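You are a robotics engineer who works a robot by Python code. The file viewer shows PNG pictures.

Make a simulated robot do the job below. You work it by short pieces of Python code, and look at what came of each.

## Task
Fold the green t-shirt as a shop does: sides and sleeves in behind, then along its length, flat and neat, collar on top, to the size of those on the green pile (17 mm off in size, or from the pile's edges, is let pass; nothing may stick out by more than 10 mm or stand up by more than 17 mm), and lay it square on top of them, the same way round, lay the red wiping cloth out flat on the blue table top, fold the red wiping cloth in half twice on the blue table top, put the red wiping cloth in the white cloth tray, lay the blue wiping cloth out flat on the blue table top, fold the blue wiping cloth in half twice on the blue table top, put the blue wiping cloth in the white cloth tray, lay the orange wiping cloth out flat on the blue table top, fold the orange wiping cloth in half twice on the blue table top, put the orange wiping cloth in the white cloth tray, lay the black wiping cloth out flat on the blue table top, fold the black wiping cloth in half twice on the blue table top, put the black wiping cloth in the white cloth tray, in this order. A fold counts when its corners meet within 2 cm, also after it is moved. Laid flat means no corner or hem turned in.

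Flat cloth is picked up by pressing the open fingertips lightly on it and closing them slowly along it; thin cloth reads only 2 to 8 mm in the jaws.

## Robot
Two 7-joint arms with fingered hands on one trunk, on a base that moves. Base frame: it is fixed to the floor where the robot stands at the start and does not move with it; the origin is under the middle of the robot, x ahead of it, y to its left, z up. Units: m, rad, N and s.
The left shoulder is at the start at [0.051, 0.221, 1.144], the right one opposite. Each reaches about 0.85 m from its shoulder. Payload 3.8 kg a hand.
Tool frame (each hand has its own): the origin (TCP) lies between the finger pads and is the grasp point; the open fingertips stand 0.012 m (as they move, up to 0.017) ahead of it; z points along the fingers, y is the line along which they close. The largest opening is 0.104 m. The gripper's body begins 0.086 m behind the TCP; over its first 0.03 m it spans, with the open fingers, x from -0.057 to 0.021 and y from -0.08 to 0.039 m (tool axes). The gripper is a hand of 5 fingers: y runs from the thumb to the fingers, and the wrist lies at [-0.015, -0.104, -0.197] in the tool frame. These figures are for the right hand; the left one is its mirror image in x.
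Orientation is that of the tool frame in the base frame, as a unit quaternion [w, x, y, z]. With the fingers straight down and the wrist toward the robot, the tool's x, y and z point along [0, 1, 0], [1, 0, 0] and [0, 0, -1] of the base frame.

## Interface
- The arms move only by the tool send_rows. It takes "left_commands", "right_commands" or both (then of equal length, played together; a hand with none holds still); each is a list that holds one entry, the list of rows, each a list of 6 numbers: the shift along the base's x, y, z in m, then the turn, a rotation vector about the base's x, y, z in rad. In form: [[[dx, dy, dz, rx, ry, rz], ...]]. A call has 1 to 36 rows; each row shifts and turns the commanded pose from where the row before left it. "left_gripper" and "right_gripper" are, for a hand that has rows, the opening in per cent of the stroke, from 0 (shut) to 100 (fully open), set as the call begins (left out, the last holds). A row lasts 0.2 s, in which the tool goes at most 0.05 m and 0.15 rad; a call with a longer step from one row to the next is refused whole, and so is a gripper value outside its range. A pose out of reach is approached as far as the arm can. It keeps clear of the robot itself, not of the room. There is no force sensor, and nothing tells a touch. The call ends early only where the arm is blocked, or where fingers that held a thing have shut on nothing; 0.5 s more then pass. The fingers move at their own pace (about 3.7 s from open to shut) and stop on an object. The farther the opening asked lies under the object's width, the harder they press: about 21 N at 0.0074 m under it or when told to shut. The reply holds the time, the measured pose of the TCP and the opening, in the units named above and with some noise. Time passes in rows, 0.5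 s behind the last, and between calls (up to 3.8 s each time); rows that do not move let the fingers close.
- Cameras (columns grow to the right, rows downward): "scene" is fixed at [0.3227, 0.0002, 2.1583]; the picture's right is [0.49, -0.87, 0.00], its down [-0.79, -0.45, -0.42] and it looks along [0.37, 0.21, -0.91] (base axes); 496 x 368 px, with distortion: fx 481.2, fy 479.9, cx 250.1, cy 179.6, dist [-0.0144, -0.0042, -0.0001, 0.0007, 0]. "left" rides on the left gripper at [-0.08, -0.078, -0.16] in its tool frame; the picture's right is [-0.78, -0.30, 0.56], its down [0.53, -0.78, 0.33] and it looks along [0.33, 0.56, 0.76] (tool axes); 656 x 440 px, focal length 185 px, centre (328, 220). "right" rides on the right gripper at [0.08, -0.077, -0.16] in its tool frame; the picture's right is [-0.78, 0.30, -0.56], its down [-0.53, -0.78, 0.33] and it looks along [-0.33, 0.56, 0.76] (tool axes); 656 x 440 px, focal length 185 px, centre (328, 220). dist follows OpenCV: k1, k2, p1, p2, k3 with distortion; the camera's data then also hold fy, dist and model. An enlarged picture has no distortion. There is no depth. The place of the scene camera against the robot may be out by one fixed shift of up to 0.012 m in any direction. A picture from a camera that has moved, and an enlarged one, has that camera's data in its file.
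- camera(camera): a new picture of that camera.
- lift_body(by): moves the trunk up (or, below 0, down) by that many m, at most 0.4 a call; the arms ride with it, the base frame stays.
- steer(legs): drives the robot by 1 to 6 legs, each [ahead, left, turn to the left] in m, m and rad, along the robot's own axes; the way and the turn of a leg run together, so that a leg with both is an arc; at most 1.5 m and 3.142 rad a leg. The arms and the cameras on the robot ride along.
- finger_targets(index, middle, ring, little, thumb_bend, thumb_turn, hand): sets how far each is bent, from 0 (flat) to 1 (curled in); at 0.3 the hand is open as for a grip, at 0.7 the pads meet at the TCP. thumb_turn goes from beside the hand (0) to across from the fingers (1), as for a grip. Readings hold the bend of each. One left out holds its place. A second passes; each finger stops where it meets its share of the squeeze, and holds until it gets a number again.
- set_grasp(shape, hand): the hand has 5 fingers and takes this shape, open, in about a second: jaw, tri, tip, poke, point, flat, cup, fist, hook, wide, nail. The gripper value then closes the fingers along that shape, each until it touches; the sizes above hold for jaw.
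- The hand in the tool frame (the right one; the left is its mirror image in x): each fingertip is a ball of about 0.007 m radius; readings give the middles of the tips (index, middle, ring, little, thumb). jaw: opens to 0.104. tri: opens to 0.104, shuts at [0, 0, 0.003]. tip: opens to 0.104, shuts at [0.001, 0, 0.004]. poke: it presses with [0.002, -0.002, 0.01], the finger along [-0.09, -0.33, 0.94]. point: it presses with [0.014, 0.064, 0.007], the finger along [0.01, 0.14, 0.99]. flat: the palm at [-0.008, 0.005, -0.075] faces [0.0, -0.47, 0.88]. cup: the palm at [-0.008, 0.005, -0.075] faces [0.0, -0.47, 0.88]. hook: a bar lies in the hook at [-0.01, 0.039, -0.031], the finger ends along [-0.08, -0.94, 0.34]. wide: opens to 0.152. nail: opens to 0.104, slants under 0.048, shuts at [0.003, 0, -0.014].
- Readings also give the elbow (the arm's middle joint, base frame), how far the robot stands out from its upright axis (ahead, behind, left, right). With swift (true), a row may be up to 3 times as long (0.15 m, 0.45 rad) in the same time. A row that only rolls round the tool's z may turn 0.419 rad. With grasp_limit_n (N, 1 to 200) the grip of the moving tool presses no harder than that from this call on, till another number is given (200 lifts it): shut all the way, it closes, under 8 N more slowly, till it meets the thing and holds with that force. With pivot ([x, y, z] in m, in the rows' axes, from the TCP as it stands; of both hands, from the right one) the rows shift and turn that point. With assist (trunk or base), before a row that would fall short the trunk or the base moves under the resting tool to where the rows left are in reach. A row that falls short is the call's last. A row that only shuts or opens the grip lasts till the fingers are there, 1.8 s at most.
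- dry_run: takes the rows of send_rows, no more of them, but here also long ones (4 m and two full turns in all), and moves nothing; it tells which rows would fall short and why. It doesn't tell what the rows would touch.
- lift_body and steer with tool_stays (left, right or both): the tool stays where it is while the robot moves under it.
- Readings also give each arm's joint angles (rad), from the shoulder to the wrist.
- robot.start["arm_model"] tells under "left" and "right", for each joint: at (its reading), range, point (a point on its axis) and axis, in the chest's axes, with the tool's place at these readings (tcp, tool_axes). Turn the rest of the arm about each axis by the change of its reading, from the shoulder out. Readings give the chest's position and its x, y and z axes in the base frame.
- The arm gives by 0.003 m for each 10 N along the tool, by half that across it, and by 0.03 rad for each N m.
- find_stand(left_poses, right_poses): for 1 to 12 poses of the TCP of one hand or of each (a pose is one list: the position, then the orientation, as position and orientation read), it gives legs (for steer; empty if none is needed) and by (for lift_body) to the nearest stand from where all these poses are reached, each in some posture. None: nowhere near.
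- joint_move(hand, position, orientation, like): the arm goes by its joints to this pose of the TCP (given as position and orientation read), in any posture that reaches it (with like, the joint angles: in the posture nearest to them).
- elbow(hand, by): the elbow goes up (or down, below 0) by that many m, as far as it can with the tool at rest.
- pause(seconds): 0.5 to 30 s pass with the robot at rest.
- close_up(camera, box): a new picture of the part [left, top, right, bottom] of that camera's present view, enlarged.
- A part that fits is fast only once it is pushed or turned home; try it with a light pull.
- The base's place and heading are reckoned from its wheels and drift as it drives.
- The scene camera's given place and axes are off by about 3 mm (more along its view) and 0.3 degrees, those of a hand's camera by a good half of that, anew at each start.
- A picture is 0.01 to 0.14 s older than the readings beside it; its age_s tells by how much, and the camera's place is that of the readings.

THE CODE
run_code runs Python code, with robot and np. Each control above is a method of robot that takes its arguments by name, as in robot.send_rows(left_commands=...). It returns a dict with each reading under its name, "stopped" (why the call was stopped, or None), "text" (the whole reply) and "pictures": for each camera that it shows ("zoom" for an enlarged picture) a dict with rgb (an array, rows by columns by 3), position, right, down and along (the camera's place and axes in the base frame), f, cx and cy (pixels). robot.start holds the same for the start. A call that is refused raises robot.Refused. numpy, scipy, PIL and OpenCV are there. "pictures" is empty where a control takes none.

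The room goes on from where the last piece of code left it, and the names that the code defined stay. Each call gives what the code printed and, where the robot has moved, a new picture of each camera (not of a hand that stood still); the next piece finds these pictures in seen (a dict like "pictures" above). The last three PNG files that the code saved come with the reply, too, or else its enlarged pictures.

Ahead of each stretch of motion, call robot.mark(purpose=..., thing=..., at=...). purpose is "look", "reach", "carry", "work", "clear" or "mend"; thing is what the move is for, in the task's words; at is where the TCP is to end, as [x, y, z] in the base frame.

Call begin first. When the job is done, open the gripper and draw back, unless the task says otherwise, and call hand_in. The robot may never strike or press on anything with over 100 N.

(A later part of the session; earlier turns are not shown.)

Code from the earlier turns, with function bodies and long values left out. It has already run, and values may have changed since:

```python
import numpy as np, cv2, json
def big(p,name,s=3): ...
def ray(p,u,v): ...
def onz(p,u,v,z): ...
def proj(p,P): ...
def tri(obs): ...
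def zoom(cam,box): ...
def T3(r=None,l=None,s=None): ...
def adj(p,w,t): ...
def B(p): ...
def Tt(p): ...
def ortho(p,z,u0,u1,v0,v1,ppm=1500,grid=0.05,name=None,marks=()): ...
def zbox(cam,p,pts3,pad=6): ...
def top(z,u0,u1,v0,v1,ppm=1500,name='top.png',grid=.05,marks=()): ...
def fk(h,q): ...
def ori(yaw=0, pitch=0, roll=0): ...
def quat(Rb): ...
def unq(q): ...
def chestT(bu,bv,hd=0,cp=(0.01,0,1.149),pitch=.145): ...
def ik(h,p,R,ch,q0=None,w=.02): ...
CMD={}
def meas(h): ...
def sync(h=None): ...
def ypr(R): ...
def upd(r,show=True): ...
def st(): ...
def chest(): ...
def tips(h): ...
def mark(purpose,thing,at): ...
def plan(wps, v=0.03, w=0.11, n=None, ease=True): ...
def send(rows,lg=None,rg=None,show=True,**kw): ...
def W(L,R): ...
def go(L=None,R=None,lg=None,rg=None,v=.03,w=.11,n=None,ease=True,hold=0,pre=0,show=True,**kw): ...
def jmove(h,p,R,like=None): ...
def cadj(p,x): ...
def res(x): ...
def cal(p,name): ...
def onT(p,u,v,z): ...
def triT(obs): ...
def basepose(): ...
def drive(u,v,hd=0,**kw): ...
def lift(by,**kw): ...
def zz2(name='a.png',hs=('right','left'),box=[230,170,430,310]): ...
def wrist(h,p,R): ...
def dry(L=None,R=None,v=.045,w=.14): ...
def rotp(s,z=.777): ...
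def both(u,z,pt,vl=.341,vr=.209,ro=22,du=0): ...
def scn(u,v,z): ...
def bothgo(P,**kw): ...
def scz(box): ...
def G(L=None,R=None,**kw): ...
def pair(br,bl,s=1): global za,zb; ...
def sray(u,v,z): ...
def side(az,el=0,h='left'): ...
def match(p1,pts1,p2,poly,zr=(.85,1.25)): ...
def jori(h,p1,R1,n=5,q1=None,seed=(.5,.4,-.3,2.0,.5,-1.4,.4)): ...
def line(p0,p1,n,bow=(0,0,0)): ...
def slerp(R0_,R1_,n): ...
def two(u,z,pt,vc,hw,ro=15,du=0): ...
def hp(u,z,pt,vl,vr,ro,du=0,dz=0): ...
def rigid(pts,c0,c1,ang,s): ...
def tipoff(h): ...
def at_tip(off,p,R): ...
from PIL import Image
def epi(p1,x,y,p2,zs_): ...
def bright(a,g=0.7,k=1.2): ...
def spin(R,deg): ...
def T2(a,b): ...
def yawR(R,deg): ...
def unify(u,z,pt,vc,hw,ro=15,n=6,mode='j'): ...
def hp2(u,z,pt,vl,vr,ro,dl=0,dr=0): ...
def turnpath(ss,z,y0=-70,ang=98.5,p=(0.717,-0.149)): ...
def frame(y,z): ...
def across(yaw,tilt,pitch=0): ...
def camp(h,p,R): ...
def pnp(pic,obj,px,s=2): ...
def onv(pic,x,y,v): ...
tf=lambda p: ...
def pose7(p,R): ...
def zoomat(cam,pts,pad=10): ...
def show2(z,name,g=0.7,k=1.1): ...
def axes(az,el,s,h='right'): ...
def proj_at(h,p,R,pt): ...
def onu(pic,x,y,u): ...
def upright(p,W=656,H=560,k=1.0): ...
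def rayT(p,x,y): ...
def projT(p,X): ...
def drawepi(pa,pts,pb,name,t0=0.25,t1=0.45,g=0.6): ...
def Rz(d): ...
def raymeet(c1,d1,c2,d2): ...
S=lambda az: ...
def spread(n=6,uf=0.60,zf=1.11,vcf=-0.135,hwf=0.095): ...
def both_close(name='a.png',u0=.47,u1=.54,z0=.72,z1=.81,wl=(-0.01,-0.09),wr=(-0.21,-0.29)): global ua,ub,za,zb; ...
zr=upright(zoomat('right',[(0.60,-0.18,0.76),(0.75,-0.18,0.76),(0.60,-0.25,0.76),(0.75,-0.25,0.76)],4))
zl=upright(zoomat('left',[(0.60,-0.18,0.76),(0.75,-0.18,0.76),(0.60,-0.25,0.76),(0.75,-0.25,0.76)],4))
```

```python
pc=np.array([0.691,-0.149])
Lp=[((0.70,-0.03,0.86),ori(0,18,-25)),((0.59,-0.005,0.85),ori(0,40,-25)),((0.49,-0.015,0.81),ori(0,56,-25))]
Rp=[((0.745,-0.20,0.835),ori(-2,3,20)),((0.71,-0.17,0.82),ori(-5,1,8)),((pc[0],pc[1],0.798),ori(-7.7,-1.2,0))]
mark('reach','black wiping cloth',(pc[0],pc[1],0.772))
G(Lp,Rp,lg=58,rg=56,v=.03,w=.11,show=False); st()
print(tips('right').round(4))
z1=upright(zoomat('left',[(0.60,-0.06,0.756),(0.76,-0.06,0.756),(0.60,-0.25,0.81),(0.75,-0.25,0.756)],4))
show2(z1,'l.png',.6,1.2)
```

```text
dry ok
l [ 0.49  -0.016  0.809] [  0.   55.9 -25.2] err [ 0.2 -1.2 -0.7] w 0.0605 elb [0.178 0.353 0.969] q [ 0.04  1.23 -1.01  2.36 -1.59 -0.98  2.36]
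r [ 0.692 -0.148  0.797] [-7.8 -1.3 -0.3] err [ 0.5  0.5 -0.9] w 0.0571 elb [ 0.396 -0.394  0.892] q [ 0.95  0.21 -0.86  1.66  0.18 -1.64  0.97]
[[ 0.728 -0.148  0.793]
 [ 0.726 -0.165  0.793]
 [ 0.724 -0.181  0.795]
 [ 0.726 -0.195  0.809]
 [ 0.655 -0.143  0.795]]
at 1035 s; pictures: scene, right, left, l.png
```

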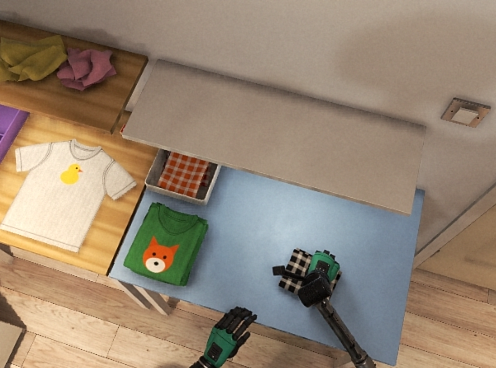

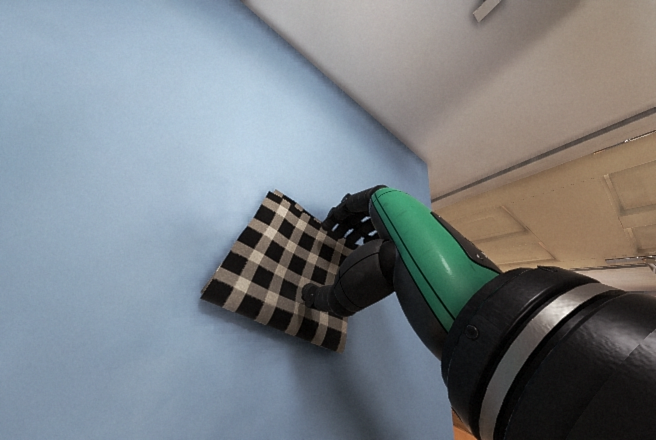

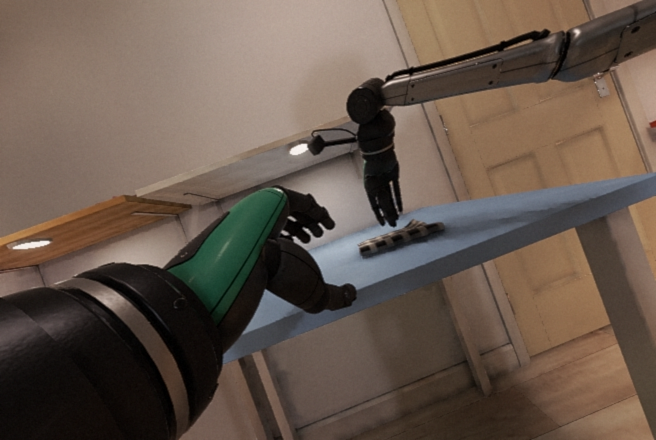

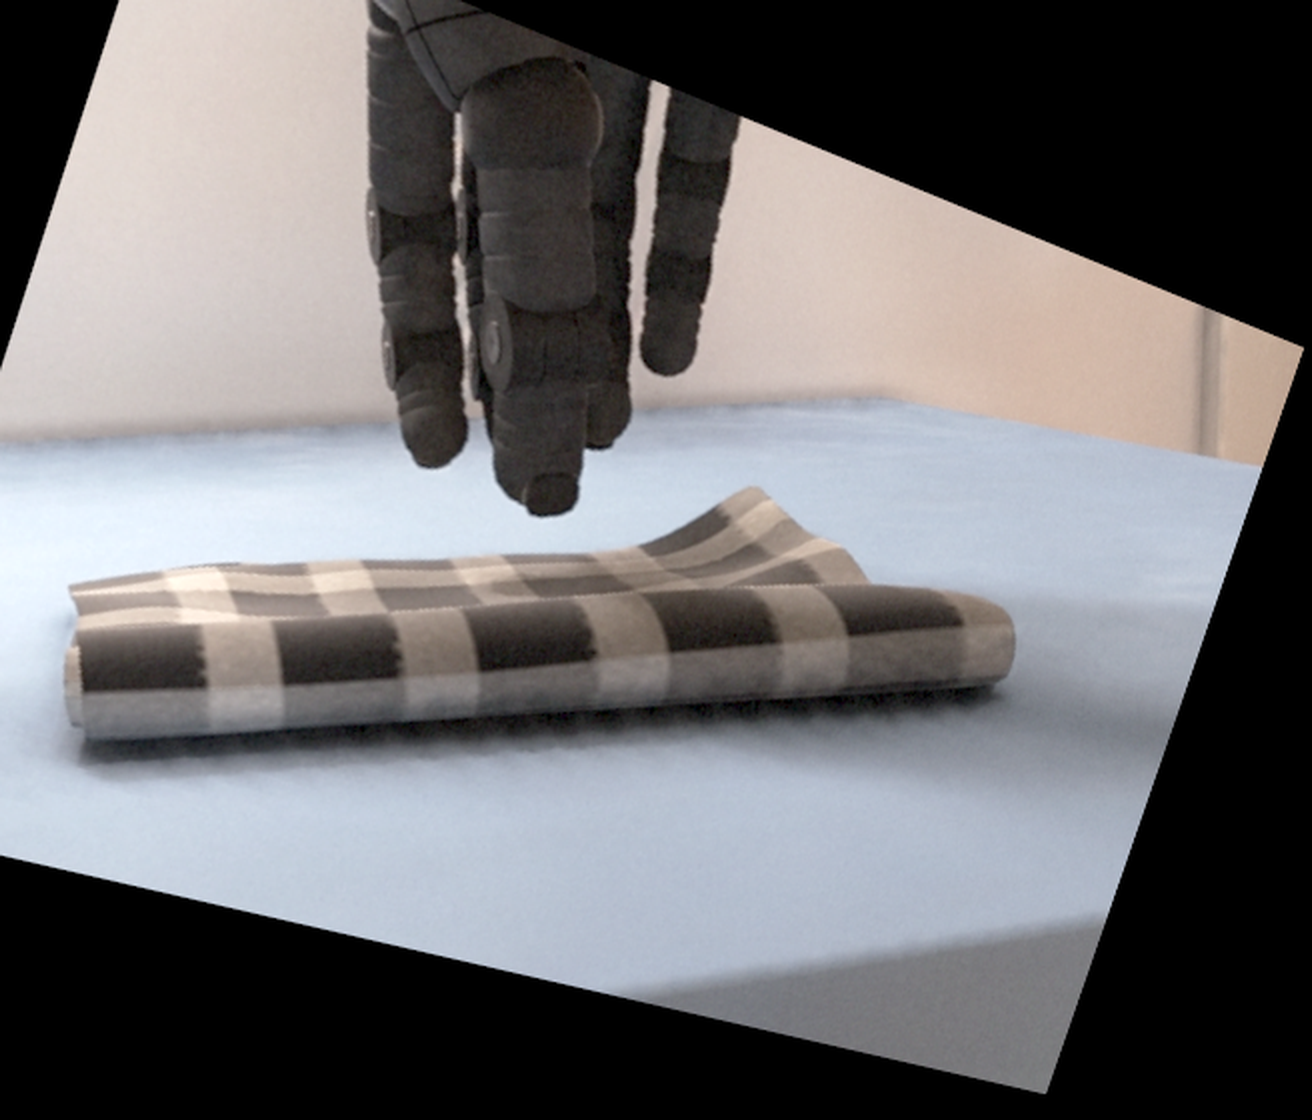

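```python
go(None,[((0.691,-0.178,0.795),ori(-7.7,-1.4,0)),((0.691,-0.182,0.770),ori(-7.7,-1.4,0))],v=.010,show=False)
print((meas('right')[0]-CMD['right'][0])*1000)
mark('carry','black wiping cloth',(0.563,-0.167,0.770))
G(None,[((0.63,-0.175,0.770),ori(-2,-1.4,0)),((0.566,-0.167,0.770),ori(0,-1.4,0))],v=.012,show=False); st()
zz=top(0.763,0.46,0.68,-0.28,0.0,3000,'top.png',grid=.02)
z1=upright(zoomat('left',[(0.48,-0.05,0.74),(0.63,-0.05,0.756),(0.48,-0.23,0.74),(0.62,-0.23,0.80)],4))
show2(z1,'l.png',.6,1.2)
```

```text
[1.104 1.079 2.7  ]
dry ok
l [ 0.49  -0.016  0.809] [ -0.1  55.8 -25.2] err [ 0.  -1.2 -0.6] w 0.0605 elb [0.178 0.353 0.969] q [ 0.04  1.23 -1.01  2.36 -1.59 -0.98  2.36]
r [ 0.568 -0.166  0.773] [-0.5 -0.7 -0.1] err [2.2 1.  3. ] w 0.0574 elb [ 0.327 -0.455  0.855] q [ 0.68  0.43 -0.92  2.14  0.12 -1.7   1.  ]
at 1040 s; pictures: scene, right, top.png, l.png
```

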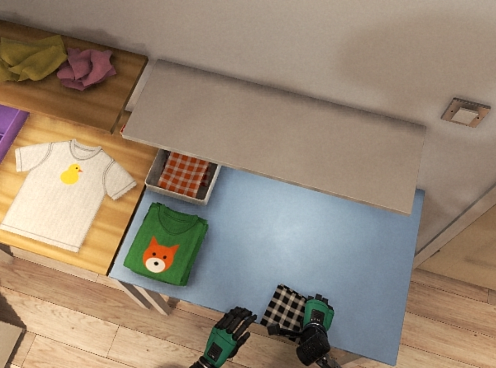

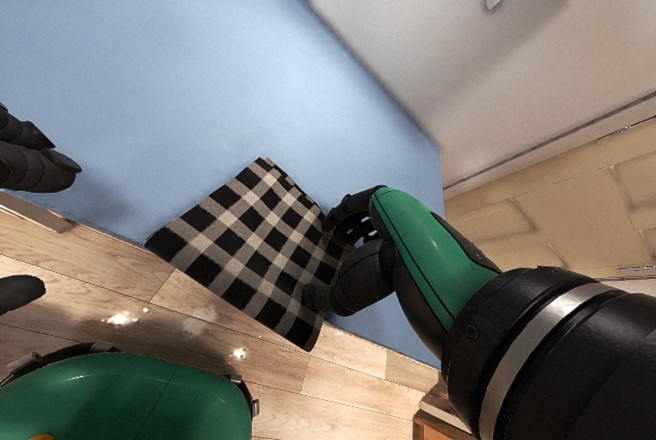

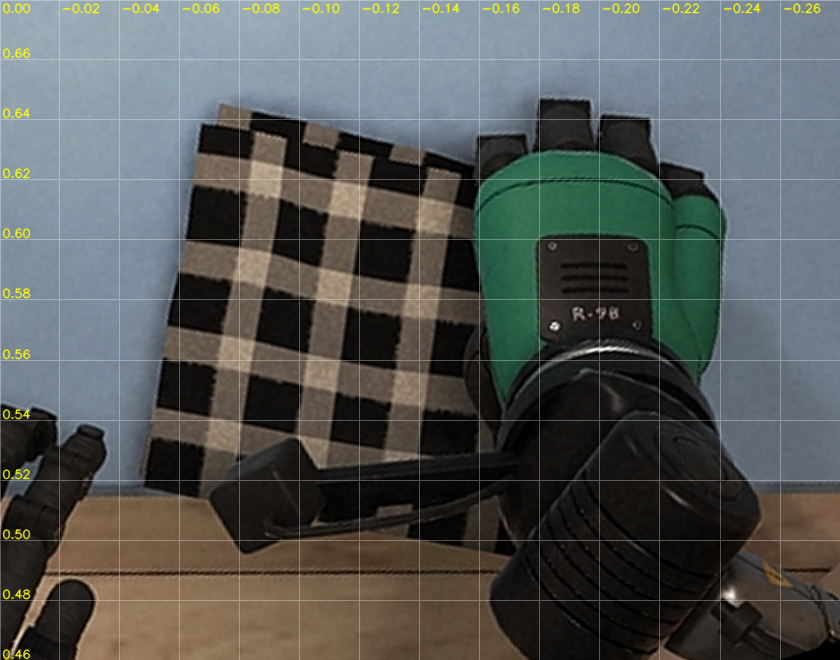

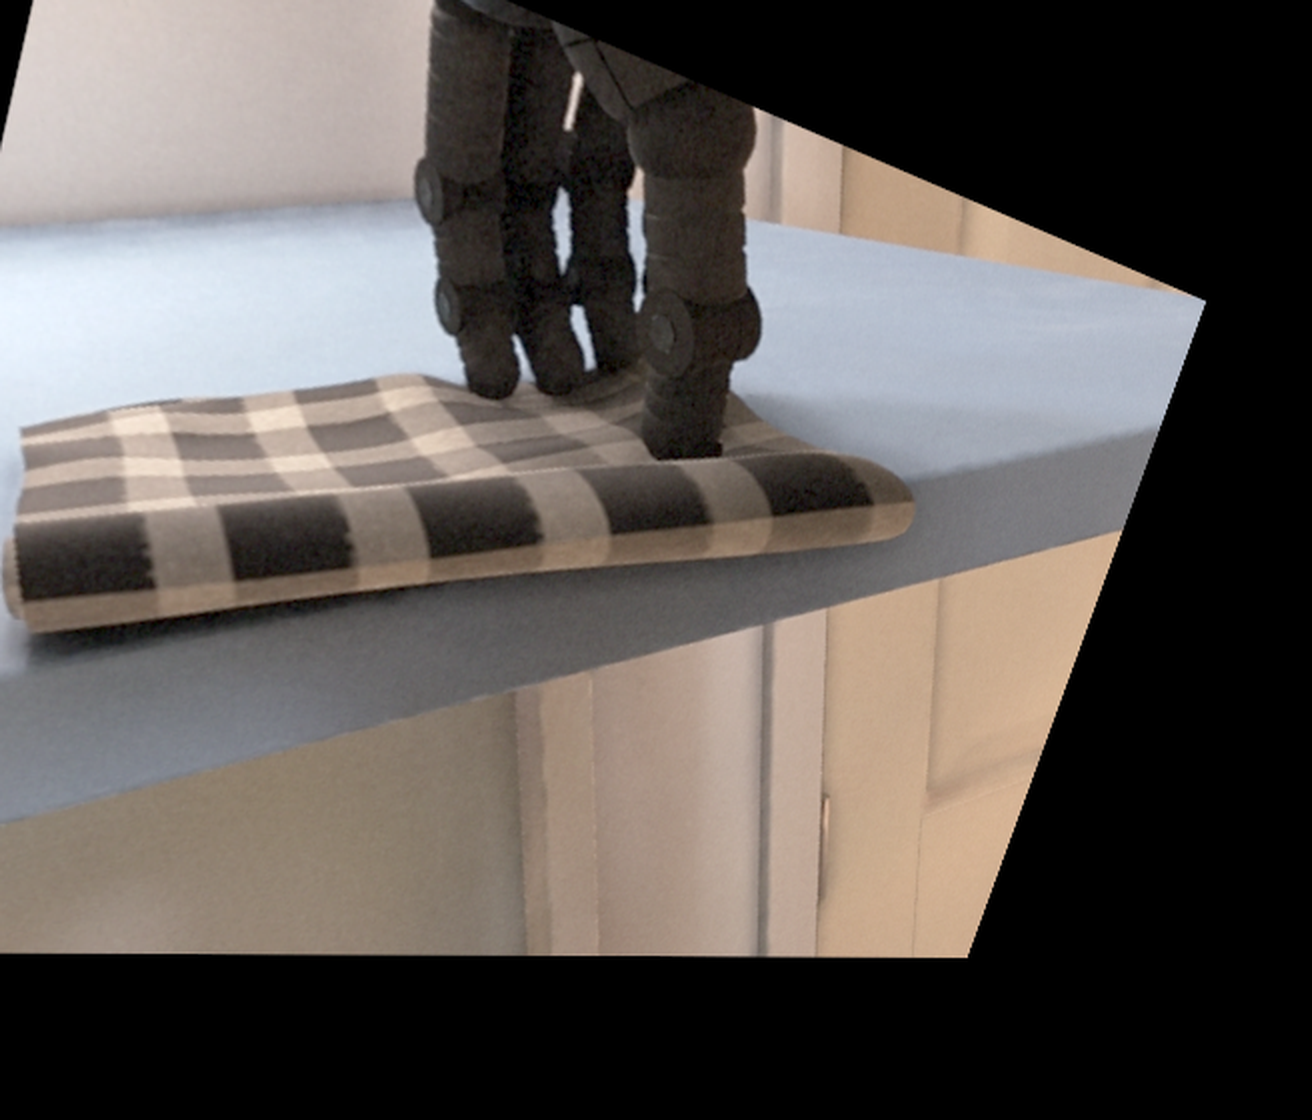

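```python
mark('carry','black wiping cloth',(0.56,-0.167,0.770))
G(None,[((0.566,-0.167,0.770),ori(0,1.8,0)),((0.563,-0.167,0.770),ori(5.5,1.8,0)),((0.5595,-0.167,0.770),ori(11,1.8,0))],v=.006,w=.045,show=False); st()
print(tips('right').round(4))
zz=top(0.763,0.46,0.68,-0.28,0.0,3000,'top.png',grid=.02)
z1=upright(zoomat('left',[(0.48,-0.05,0.74),(0.63,-0.05,0.756),(0.48,-0.23,0.74),(0.62,-0.23,0.80)],4))
show2(z1,'l.png',.6,1.2)
```

```text
dry ok
l [ 0.49  -0.016  0.809] [ -0.1  55.8 -25.2] err [ 0.1 -1.1 -0.6] w 0.0605 elb [0.178 0.353 0.969] q [ 0.04  1.23 -1.01  2.36 -1.59 -0.98  2.36]
r [ 0.56  -0.166  0.772] [10.9  1.9  0. ] err [1.  1.1 2.3] w 0.0605 elb [ 0.32  -0.484  0.865] q [ 0.67  0.54 -0.94  2.2   0.19 -1.54  0.9 ]
[[ 0.595 -0.154  0.77 ]
 [ 0.598 -0.169  0.77 ]
 [ 0.602 -0.186  0.772]
 [ 0.607 -0.2    0.786]
 [ 0.524 -0.173  0.767]]
at 1042 s; pictures: scene, right, top.png, l.png
```

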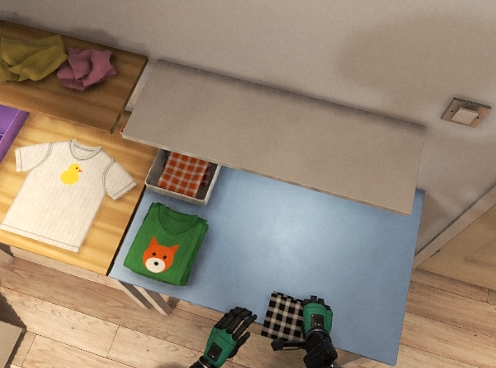

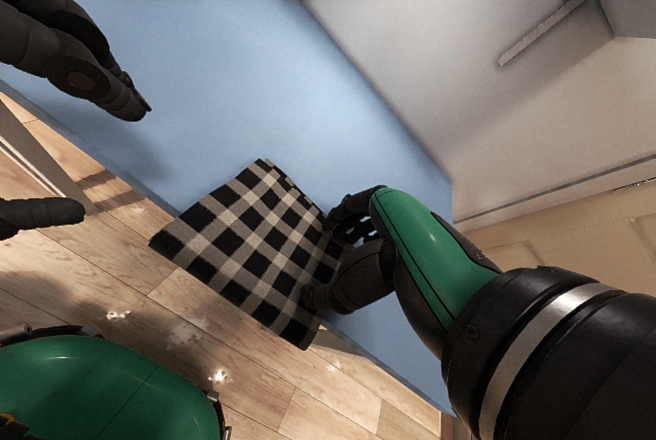

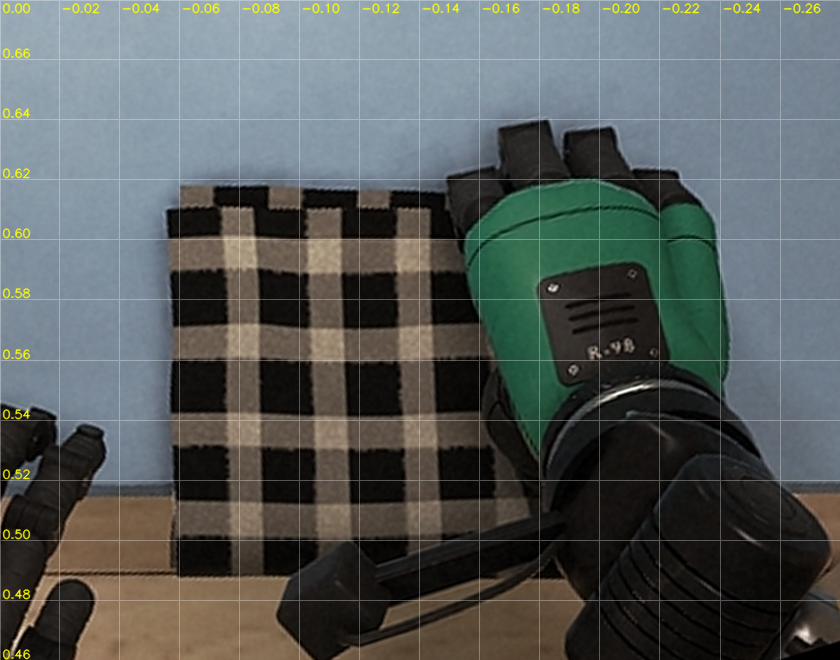

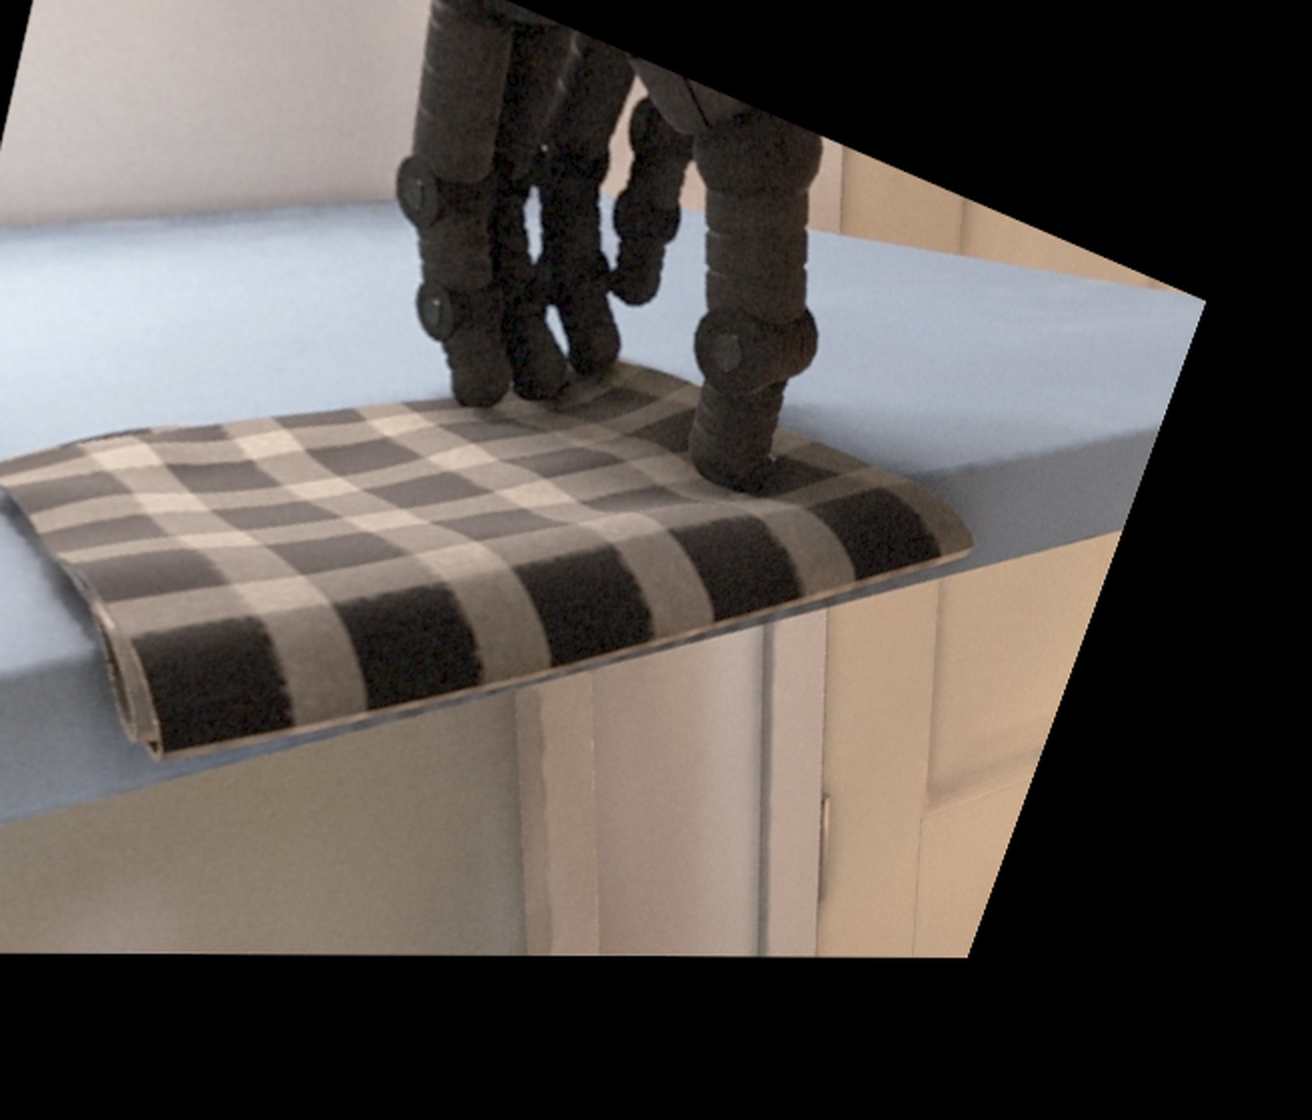

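```python
vc=-0.133; hw=.045
mark('reach','black wiping cloth',(0.508,vc+hw,0.778))
Rp=[((0.5595,-0.167,0.80),ori(10,2,0)),((0.545,-0.185,0.83),ori(6,20,11)),((0.50,-0.19,0.825),ori(2,44,22)),((0.483,vc-hw,0.795),ori(0,58,26))]
Lp=[((0.49,-0.015,0.81),ori(0,56,-25)),((0.49,-0.02,0.81),ori(0,56,-25)),((0.487,-0.05,0.805),ori(0,57,-26)),((0.483,vc+hw,0.795),ori(0,58,-26))]
G(Lp,Rp,lg=60,rg=60,v=.025,w=.12,show=False); st()
zz=top(0.763,0.46,0.68,-0.28,0.0,3000,'top.png',grid=.02)
zr=upright(zoomat('right',[(0.48,-0.05,0.73),(0.63,-0.05,0.78),(0.48,-0.21,0.73),(0.62,-0.21,0.78)],4))
zl=upright(zoomat('left',[(0.48,-0.05,0.73),(0.63,-0.05,0.78),(0.48,-0.21,0.73),(0.62,-0.21,0.78)],4))
Image.fromarray(np.hstack([bright(zr['rgb'],.6,1.2),bright(zl['rgb'],.6,1.2)])).save('a.png')
```

```text
right hand would fall short: row 5, 6, 7 (row 5: joint 4 at its end (1 is at the shoulder); short by 0.013 m and 0.122 rad; another posture of the arm reaches the last pose; with assist the robot looks for a place from which the rows are in reach)
Traceback (most recent call last):
  File "code403", line 5, in <module>
    G(Lp,Rp,lg=60,rg=60,v=.025,w=.12,show=False); st()
    ~^^^^^^^^^^^^^^^^^^^^^^^^^^^^^^^^^^^^^^^^^^^
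  File "code66", line 3, in G
    if not dry(L,R): raise RuntimeError('dry')
                     ^^^^^^^^^^^^^^^^^^^^^^^^^
RuntimeError: dry
at 1042 s; pictures: scene
```

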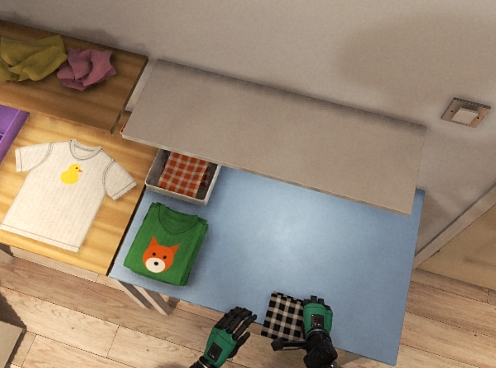

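```python
cands={
'A':[((0.5595,-0.167,0.795),ori(10,2,0)),((0.56,-0.185,0.812),ori(6,20,11)),((0.535,-0.19,0.808),ori(2,44,22)),((0.486,vc-hw,0.79),ori(0,59,26))],
'B':[((0.5595,-0.167,0.795),ori(10,2,0)),((0.575,-0.185,0.812),ori(6,22,13)),((0.555,-0.19,0.812),ori(2,48,24)),((0.487,vc-hw,0.79),ori(0,60,26))],
}
Lp=[((0.49,-0.015,0.81),ori(0,56,-25)),((0.49,-0.02,0.81),ori(0,56,-25)),((0.488,-0.05,0.802),ori(0,57,-26)),((0.486,vc+hw,0.79),ori(0,59,-26))]
for k,Rp in cands.items():
    print(k); dry(Lp,Rp,v=.025,w=.12)
```

```text
A
dry ok
B
dry ok
at 1042 s; pictures: scene
```

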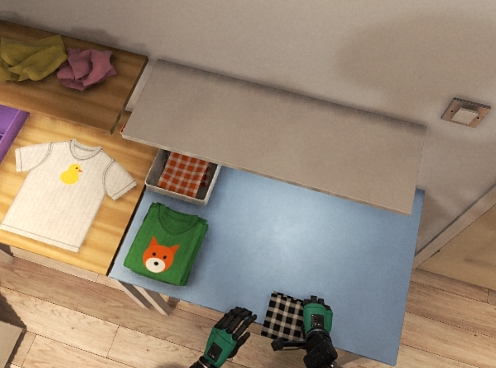

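```python
Rp=[((0.5595,-0.167,0.797),ori(10,2,0)),((0.565,-0.185,0.818),ori(6,22,13)),((0.54,-0.19,0.824),ori(2,46,24)),((0.492,vc-hw,0.812),ori(0,57,26)),((0.483,vc-hw,0.785),ori(0,59,26))]
Lp=[((0.49,-0.015,0.81),ori(0,56,-25)),((0.49,-0.018,0.81),ori(0,56,-25)),((0.488,-0.04,0.805),ori(0,57,-26)),((0.485,-0.075,0.797),ori(0,58,-26)),((0.483,vc+hw,0.785),ori(0,59,-26))]
for p,R in Rp: print((np.array(p)+R@np.array([0,-0.039,0.004])).round(3))
G(Lp,Rp,lg=60,rg=60,v=.025,w=.12,show=False); st()
zz=top(0.763,0.46,0.68,-0.28,0.0,3000,'top.png',grid=.02)
zr=upright(zoomat('right',[(0.48,-0.05,0.73),(0.63,-0.05,0.78),(0.48,-0.21,0.73),(0.62,-0.21,0.78)],4))
zl=upright(zoomat('left',[(0.48,-0.05,0.73),(0.63,-0.05,0.78),(0.48,-0.21,0.73),(0.62,-0.21,0.78)],4))
Image.fromarray(np.hstack([bright(zr['rgb'],.6,1.2),bright(zl['rgb'],.6,1.2)])).save('a.png')
```

```text
[ 0.521 -0.174  0.792]
[ 0.53  -0.188  0.8  ]
[ 0.515 -0.189  0.793]
[ 0.474 -0.176  0.777]
[ 0.466 -0.176  0.75 ]
dry ok
l [ 0.483 -0.089  0.784] [  0.   58.9 -26.1] err [ 0.5 -1.2 -0.6] w 0.0622 elb [0.169 0.301 0.891] q [ 0.07  0.91 -1.1   2.21 -1.71 -0.94  2.23]
r [ 0.483 -0.177  0.784] [-0.3 58.8 26.4] err [ 0.2  0.9 -0.7] w 0.0613 elb [ 0.121 -0.548  0.879] q [-0.18  0.79 -0.85  2.21 -1.86 -0.77  2.27]
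at 1045 s; pictures: scene, right, left, top.png, a.png
```

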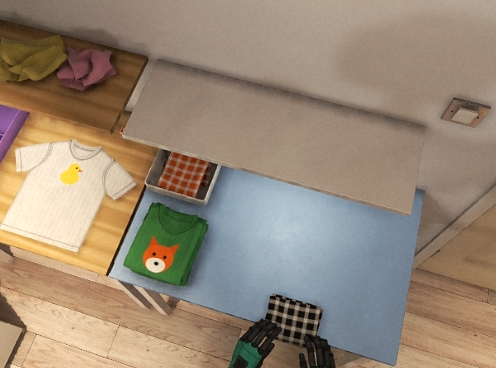

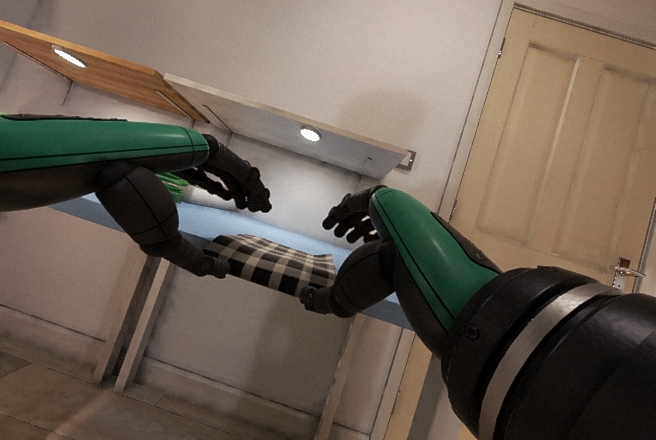

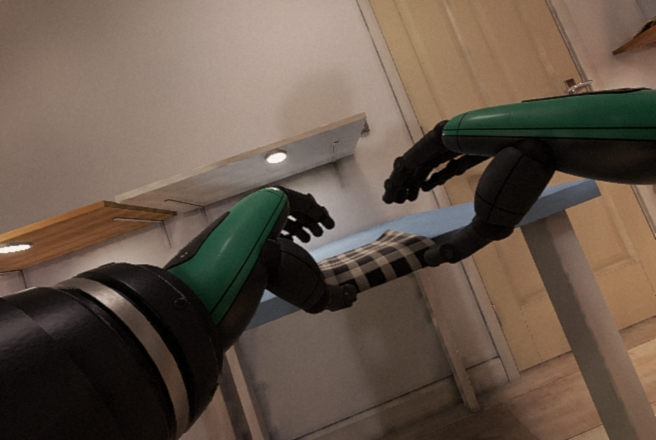

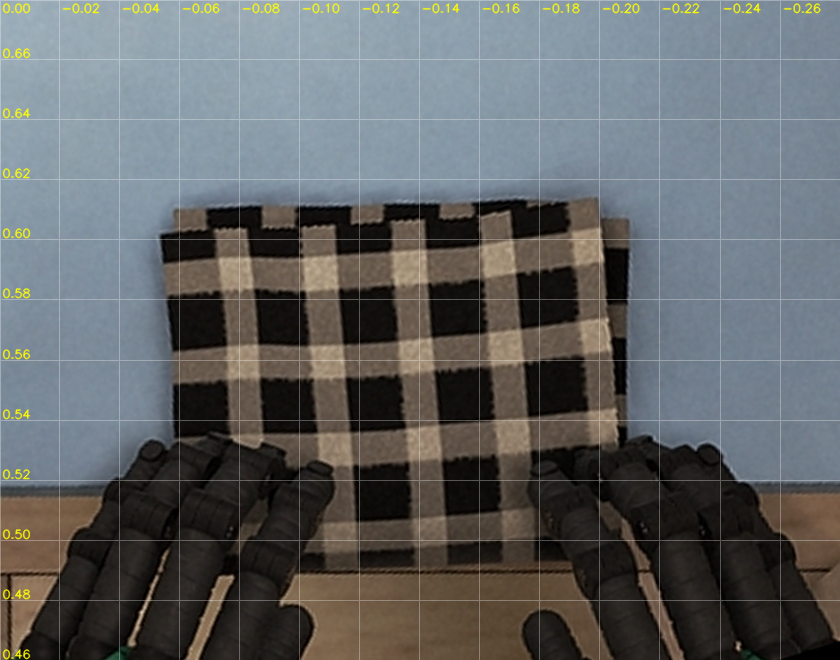

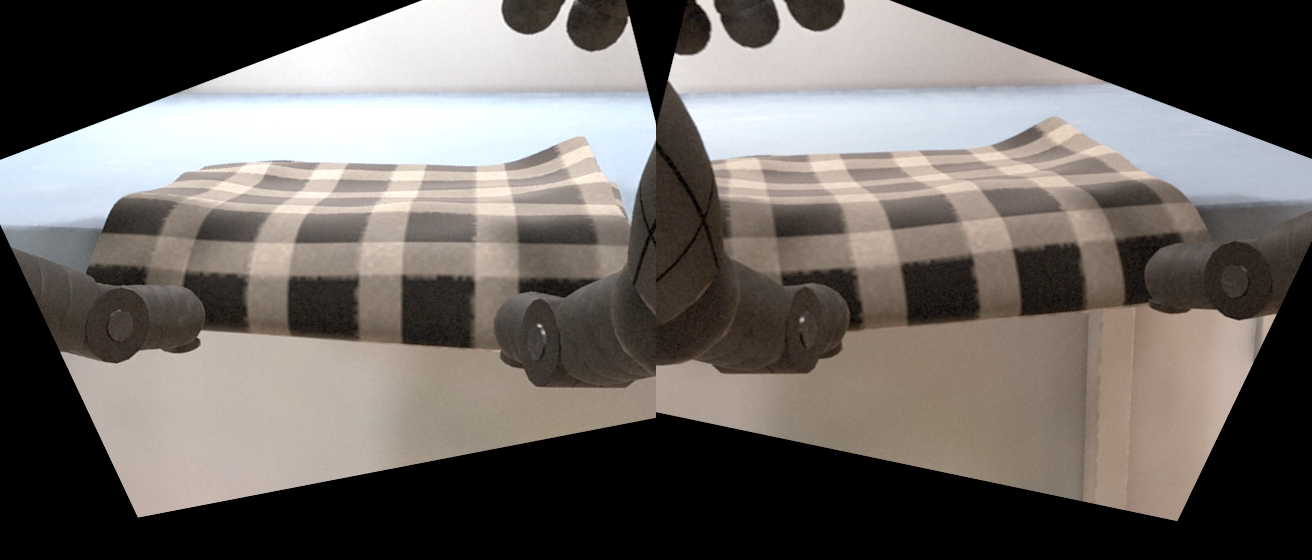

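```python
vc=-0.134
P=[two(.489,.749,61,vc,hw,27),two(.519,.748,63,vc,hw,26)]
bothgo(P,v=.014,lg=66,rg=66,show=False)
print('L tips',tips('left').round(4)[[0,1,4]]); print('R tips',tips('right').round(4)[[0,1,4]])
P=[two(u,z,63,vc,hw,26) for u,z in [(.5195,.754),(.518,.759),(.513,.764),(.508,.768),(.505,.772),(.505,.776)]]
bothgo(P,n=6,ease=False,lg=36,rg=36,show=False)
print('L tips',tips('left').round(4)[[0,1,4]]); print('R tips',tips('right').round(4)[[0,1,4]])
both_close(wl=(-0.05,-0.13),wr=(-0.14,-0.22))
zz=top(0.763,0.46,0.68,-0.28,0.0,3000,'top.png',grid=.02)
```

```text
dry ok
L tips [[ 0.54  -0.098  0.784]
 [ 0.546 -0.082  0.78 ]
 [ 0.503 -0.091  0.708]]
R tips [[ 0.54  -0.171  0.784]
 [ 0.546 -0.186  0.78 ]
 [ 0.503 -0.176  0.709]]
dry ok
L tips [[ 0.517 -0.097  0.798]
 [ 0.524 -0.081  0.795]
 [ 0.495 -0.091  0.749]]
R tips [[ 0.518 -0.171  0.798]
 [ 0.524 -0.186  0.795]
 [ 0.496 -0.176  0.751]]
at 1048 s; pictures: scene, right, left, a.png, top.png
```

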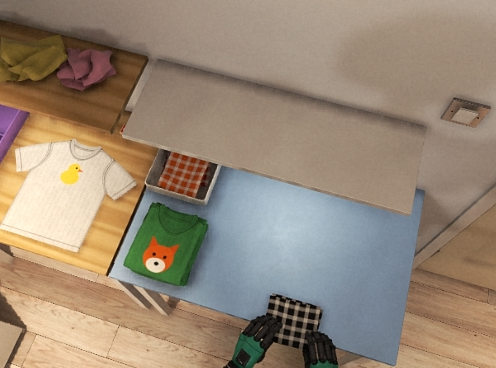

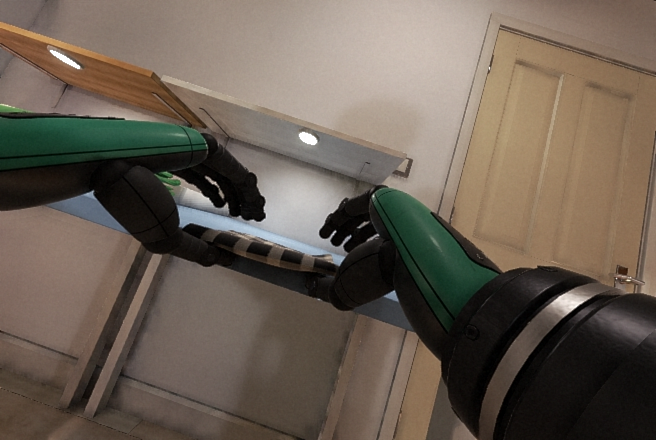

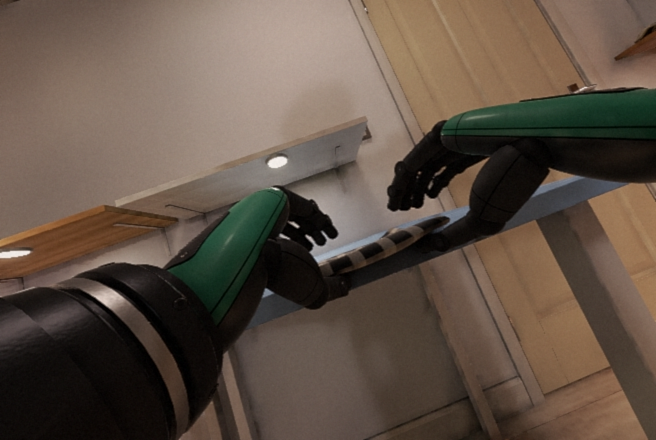

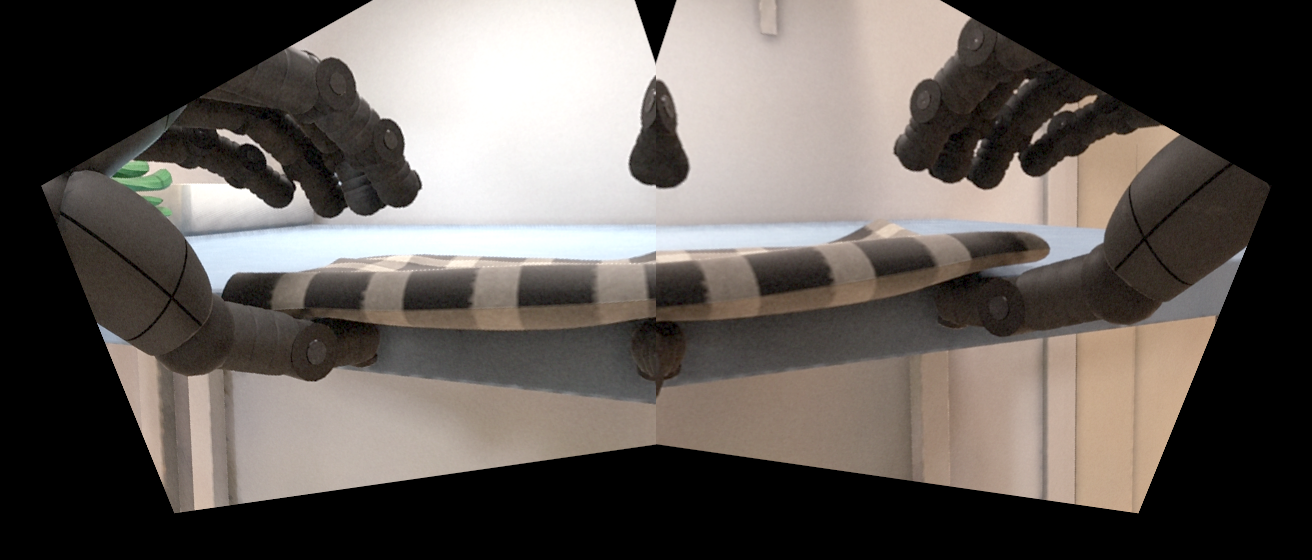

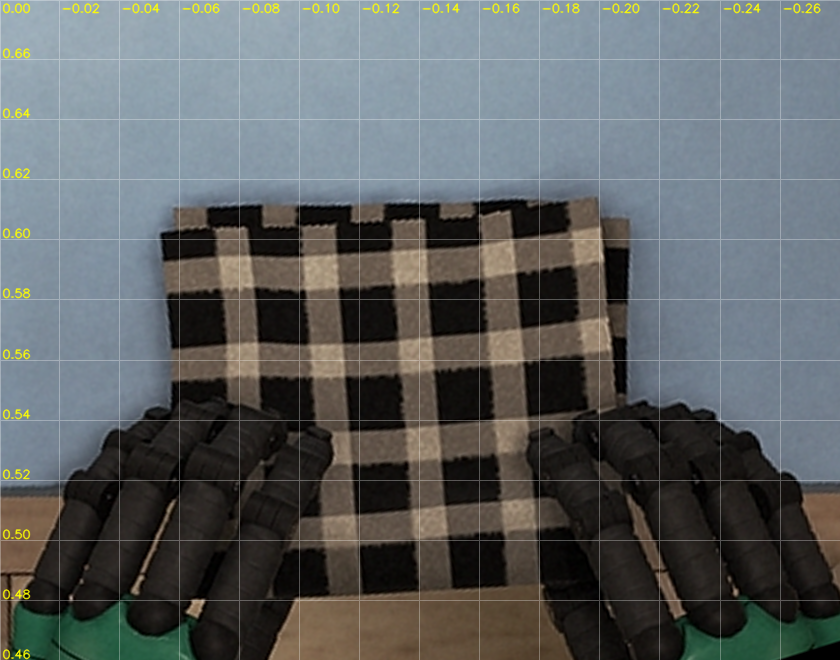

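```python
P=[two(u,z,63,vc,hw,26) for u,z in [(.504,.778),(.5035,.779),(.5035,.779)]]
bothgo(P,n=7,ease=False,lg=0,rg=0,hold=2,show=False)
st()
both_close(wl=(-0.05,-0.13),wr=(-0.14,-0.22))
zz=top(0.763,0.46,0.68,-0.28,0.0,3000,'top.png',grid=.02)
```

```text
dry ok
l [ 0.504 -0.089  0.778] [  0.   62.9 -26. ] err [ 0.4 -0.5 -1.2] w 0.0 elb [0.18  0.291 0.881] q [ 0.12  0.86 -1.1   2.11 -1.79 -0.94  2.31]
r [ 0.504 -0.179  0.778] [-0.2 62.8 26.1] err [ 0.3  0.1 -0.7] w 0.0 elb [ 0.138 -0.542  0.87 ] q [-0.09  0.77 -0.87  2.12 -1.93 -0.8   2.36]
at 1052 s; pictures: scene, right, left, a.png, top.png
```

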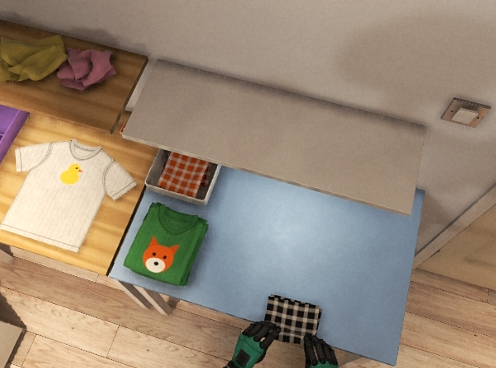

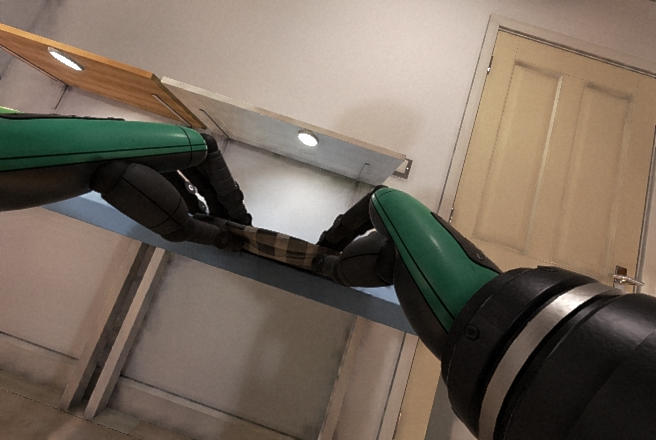

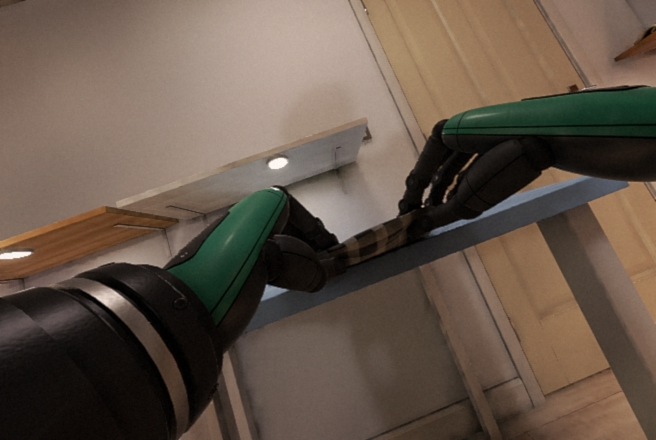

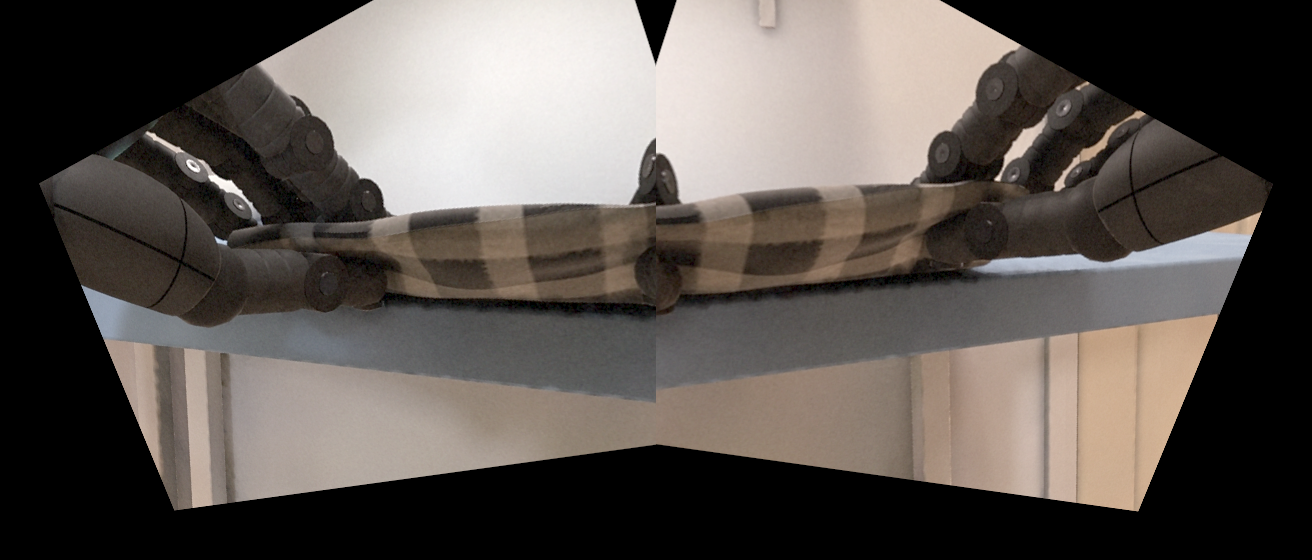

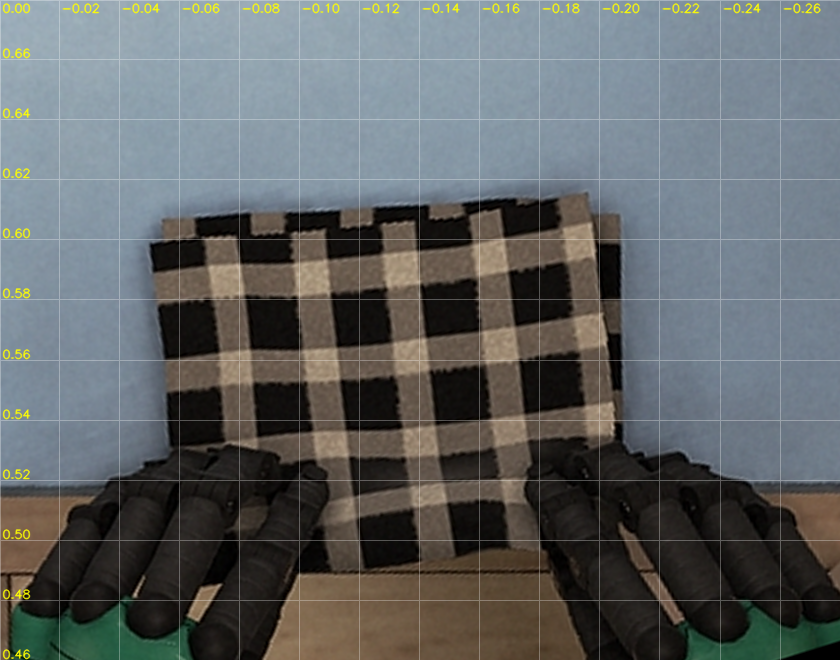

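```python
mark('carry','black wiping cloth',(0.87,0.357,0.822))
P=[two(u,z,pt,vc,hw,26) for u,z,pt in [(.506,.788,62),(.52,.812,58),(.548,.855,52),(.59,.92,46),(.638,1.0,42)]]
bothgo(P,v=.022,show=False); st()
zr=upright(zoomat('right',[(0.62,-0.04,0.87),(0.70,-0.04,1.01),(0.62,-0.23,0.87),(0.70,-0.23,1.01)],4))
zl=upright(zoomat('left',[(0.62,-0.04,0.87),(0.70,-0.04,1.01),(0.62,-0.23,0.87),(0.70,-0.23,1.01)],4))
show2(zr,'r.png',.6,1.2);show2(zl,'l.png',.6,1.2)
```

```text
dry ok
l [ 0.638 -0.09   0.999] [ -0.1  42.  -25.7] err [-0.1 -1.1 -1.4] w 0.0 elb [0.325 0.29  0.934] q [ 0.83  0.84 -0.78  2.42  0.04 -1.03  1.31]
r [ 0.637 -0.178  1.   ] [-0.2 42.1 26. ] err [-0.7  1.2 -0.3] w 0.0 elb [ 0.314 -0.534  0.898] q [ 0.68  0.72 -0.63  2.43  0.05 -1.04  1.15]
at 1056 s; pictures: scene, right, left, r.png, l.png
```

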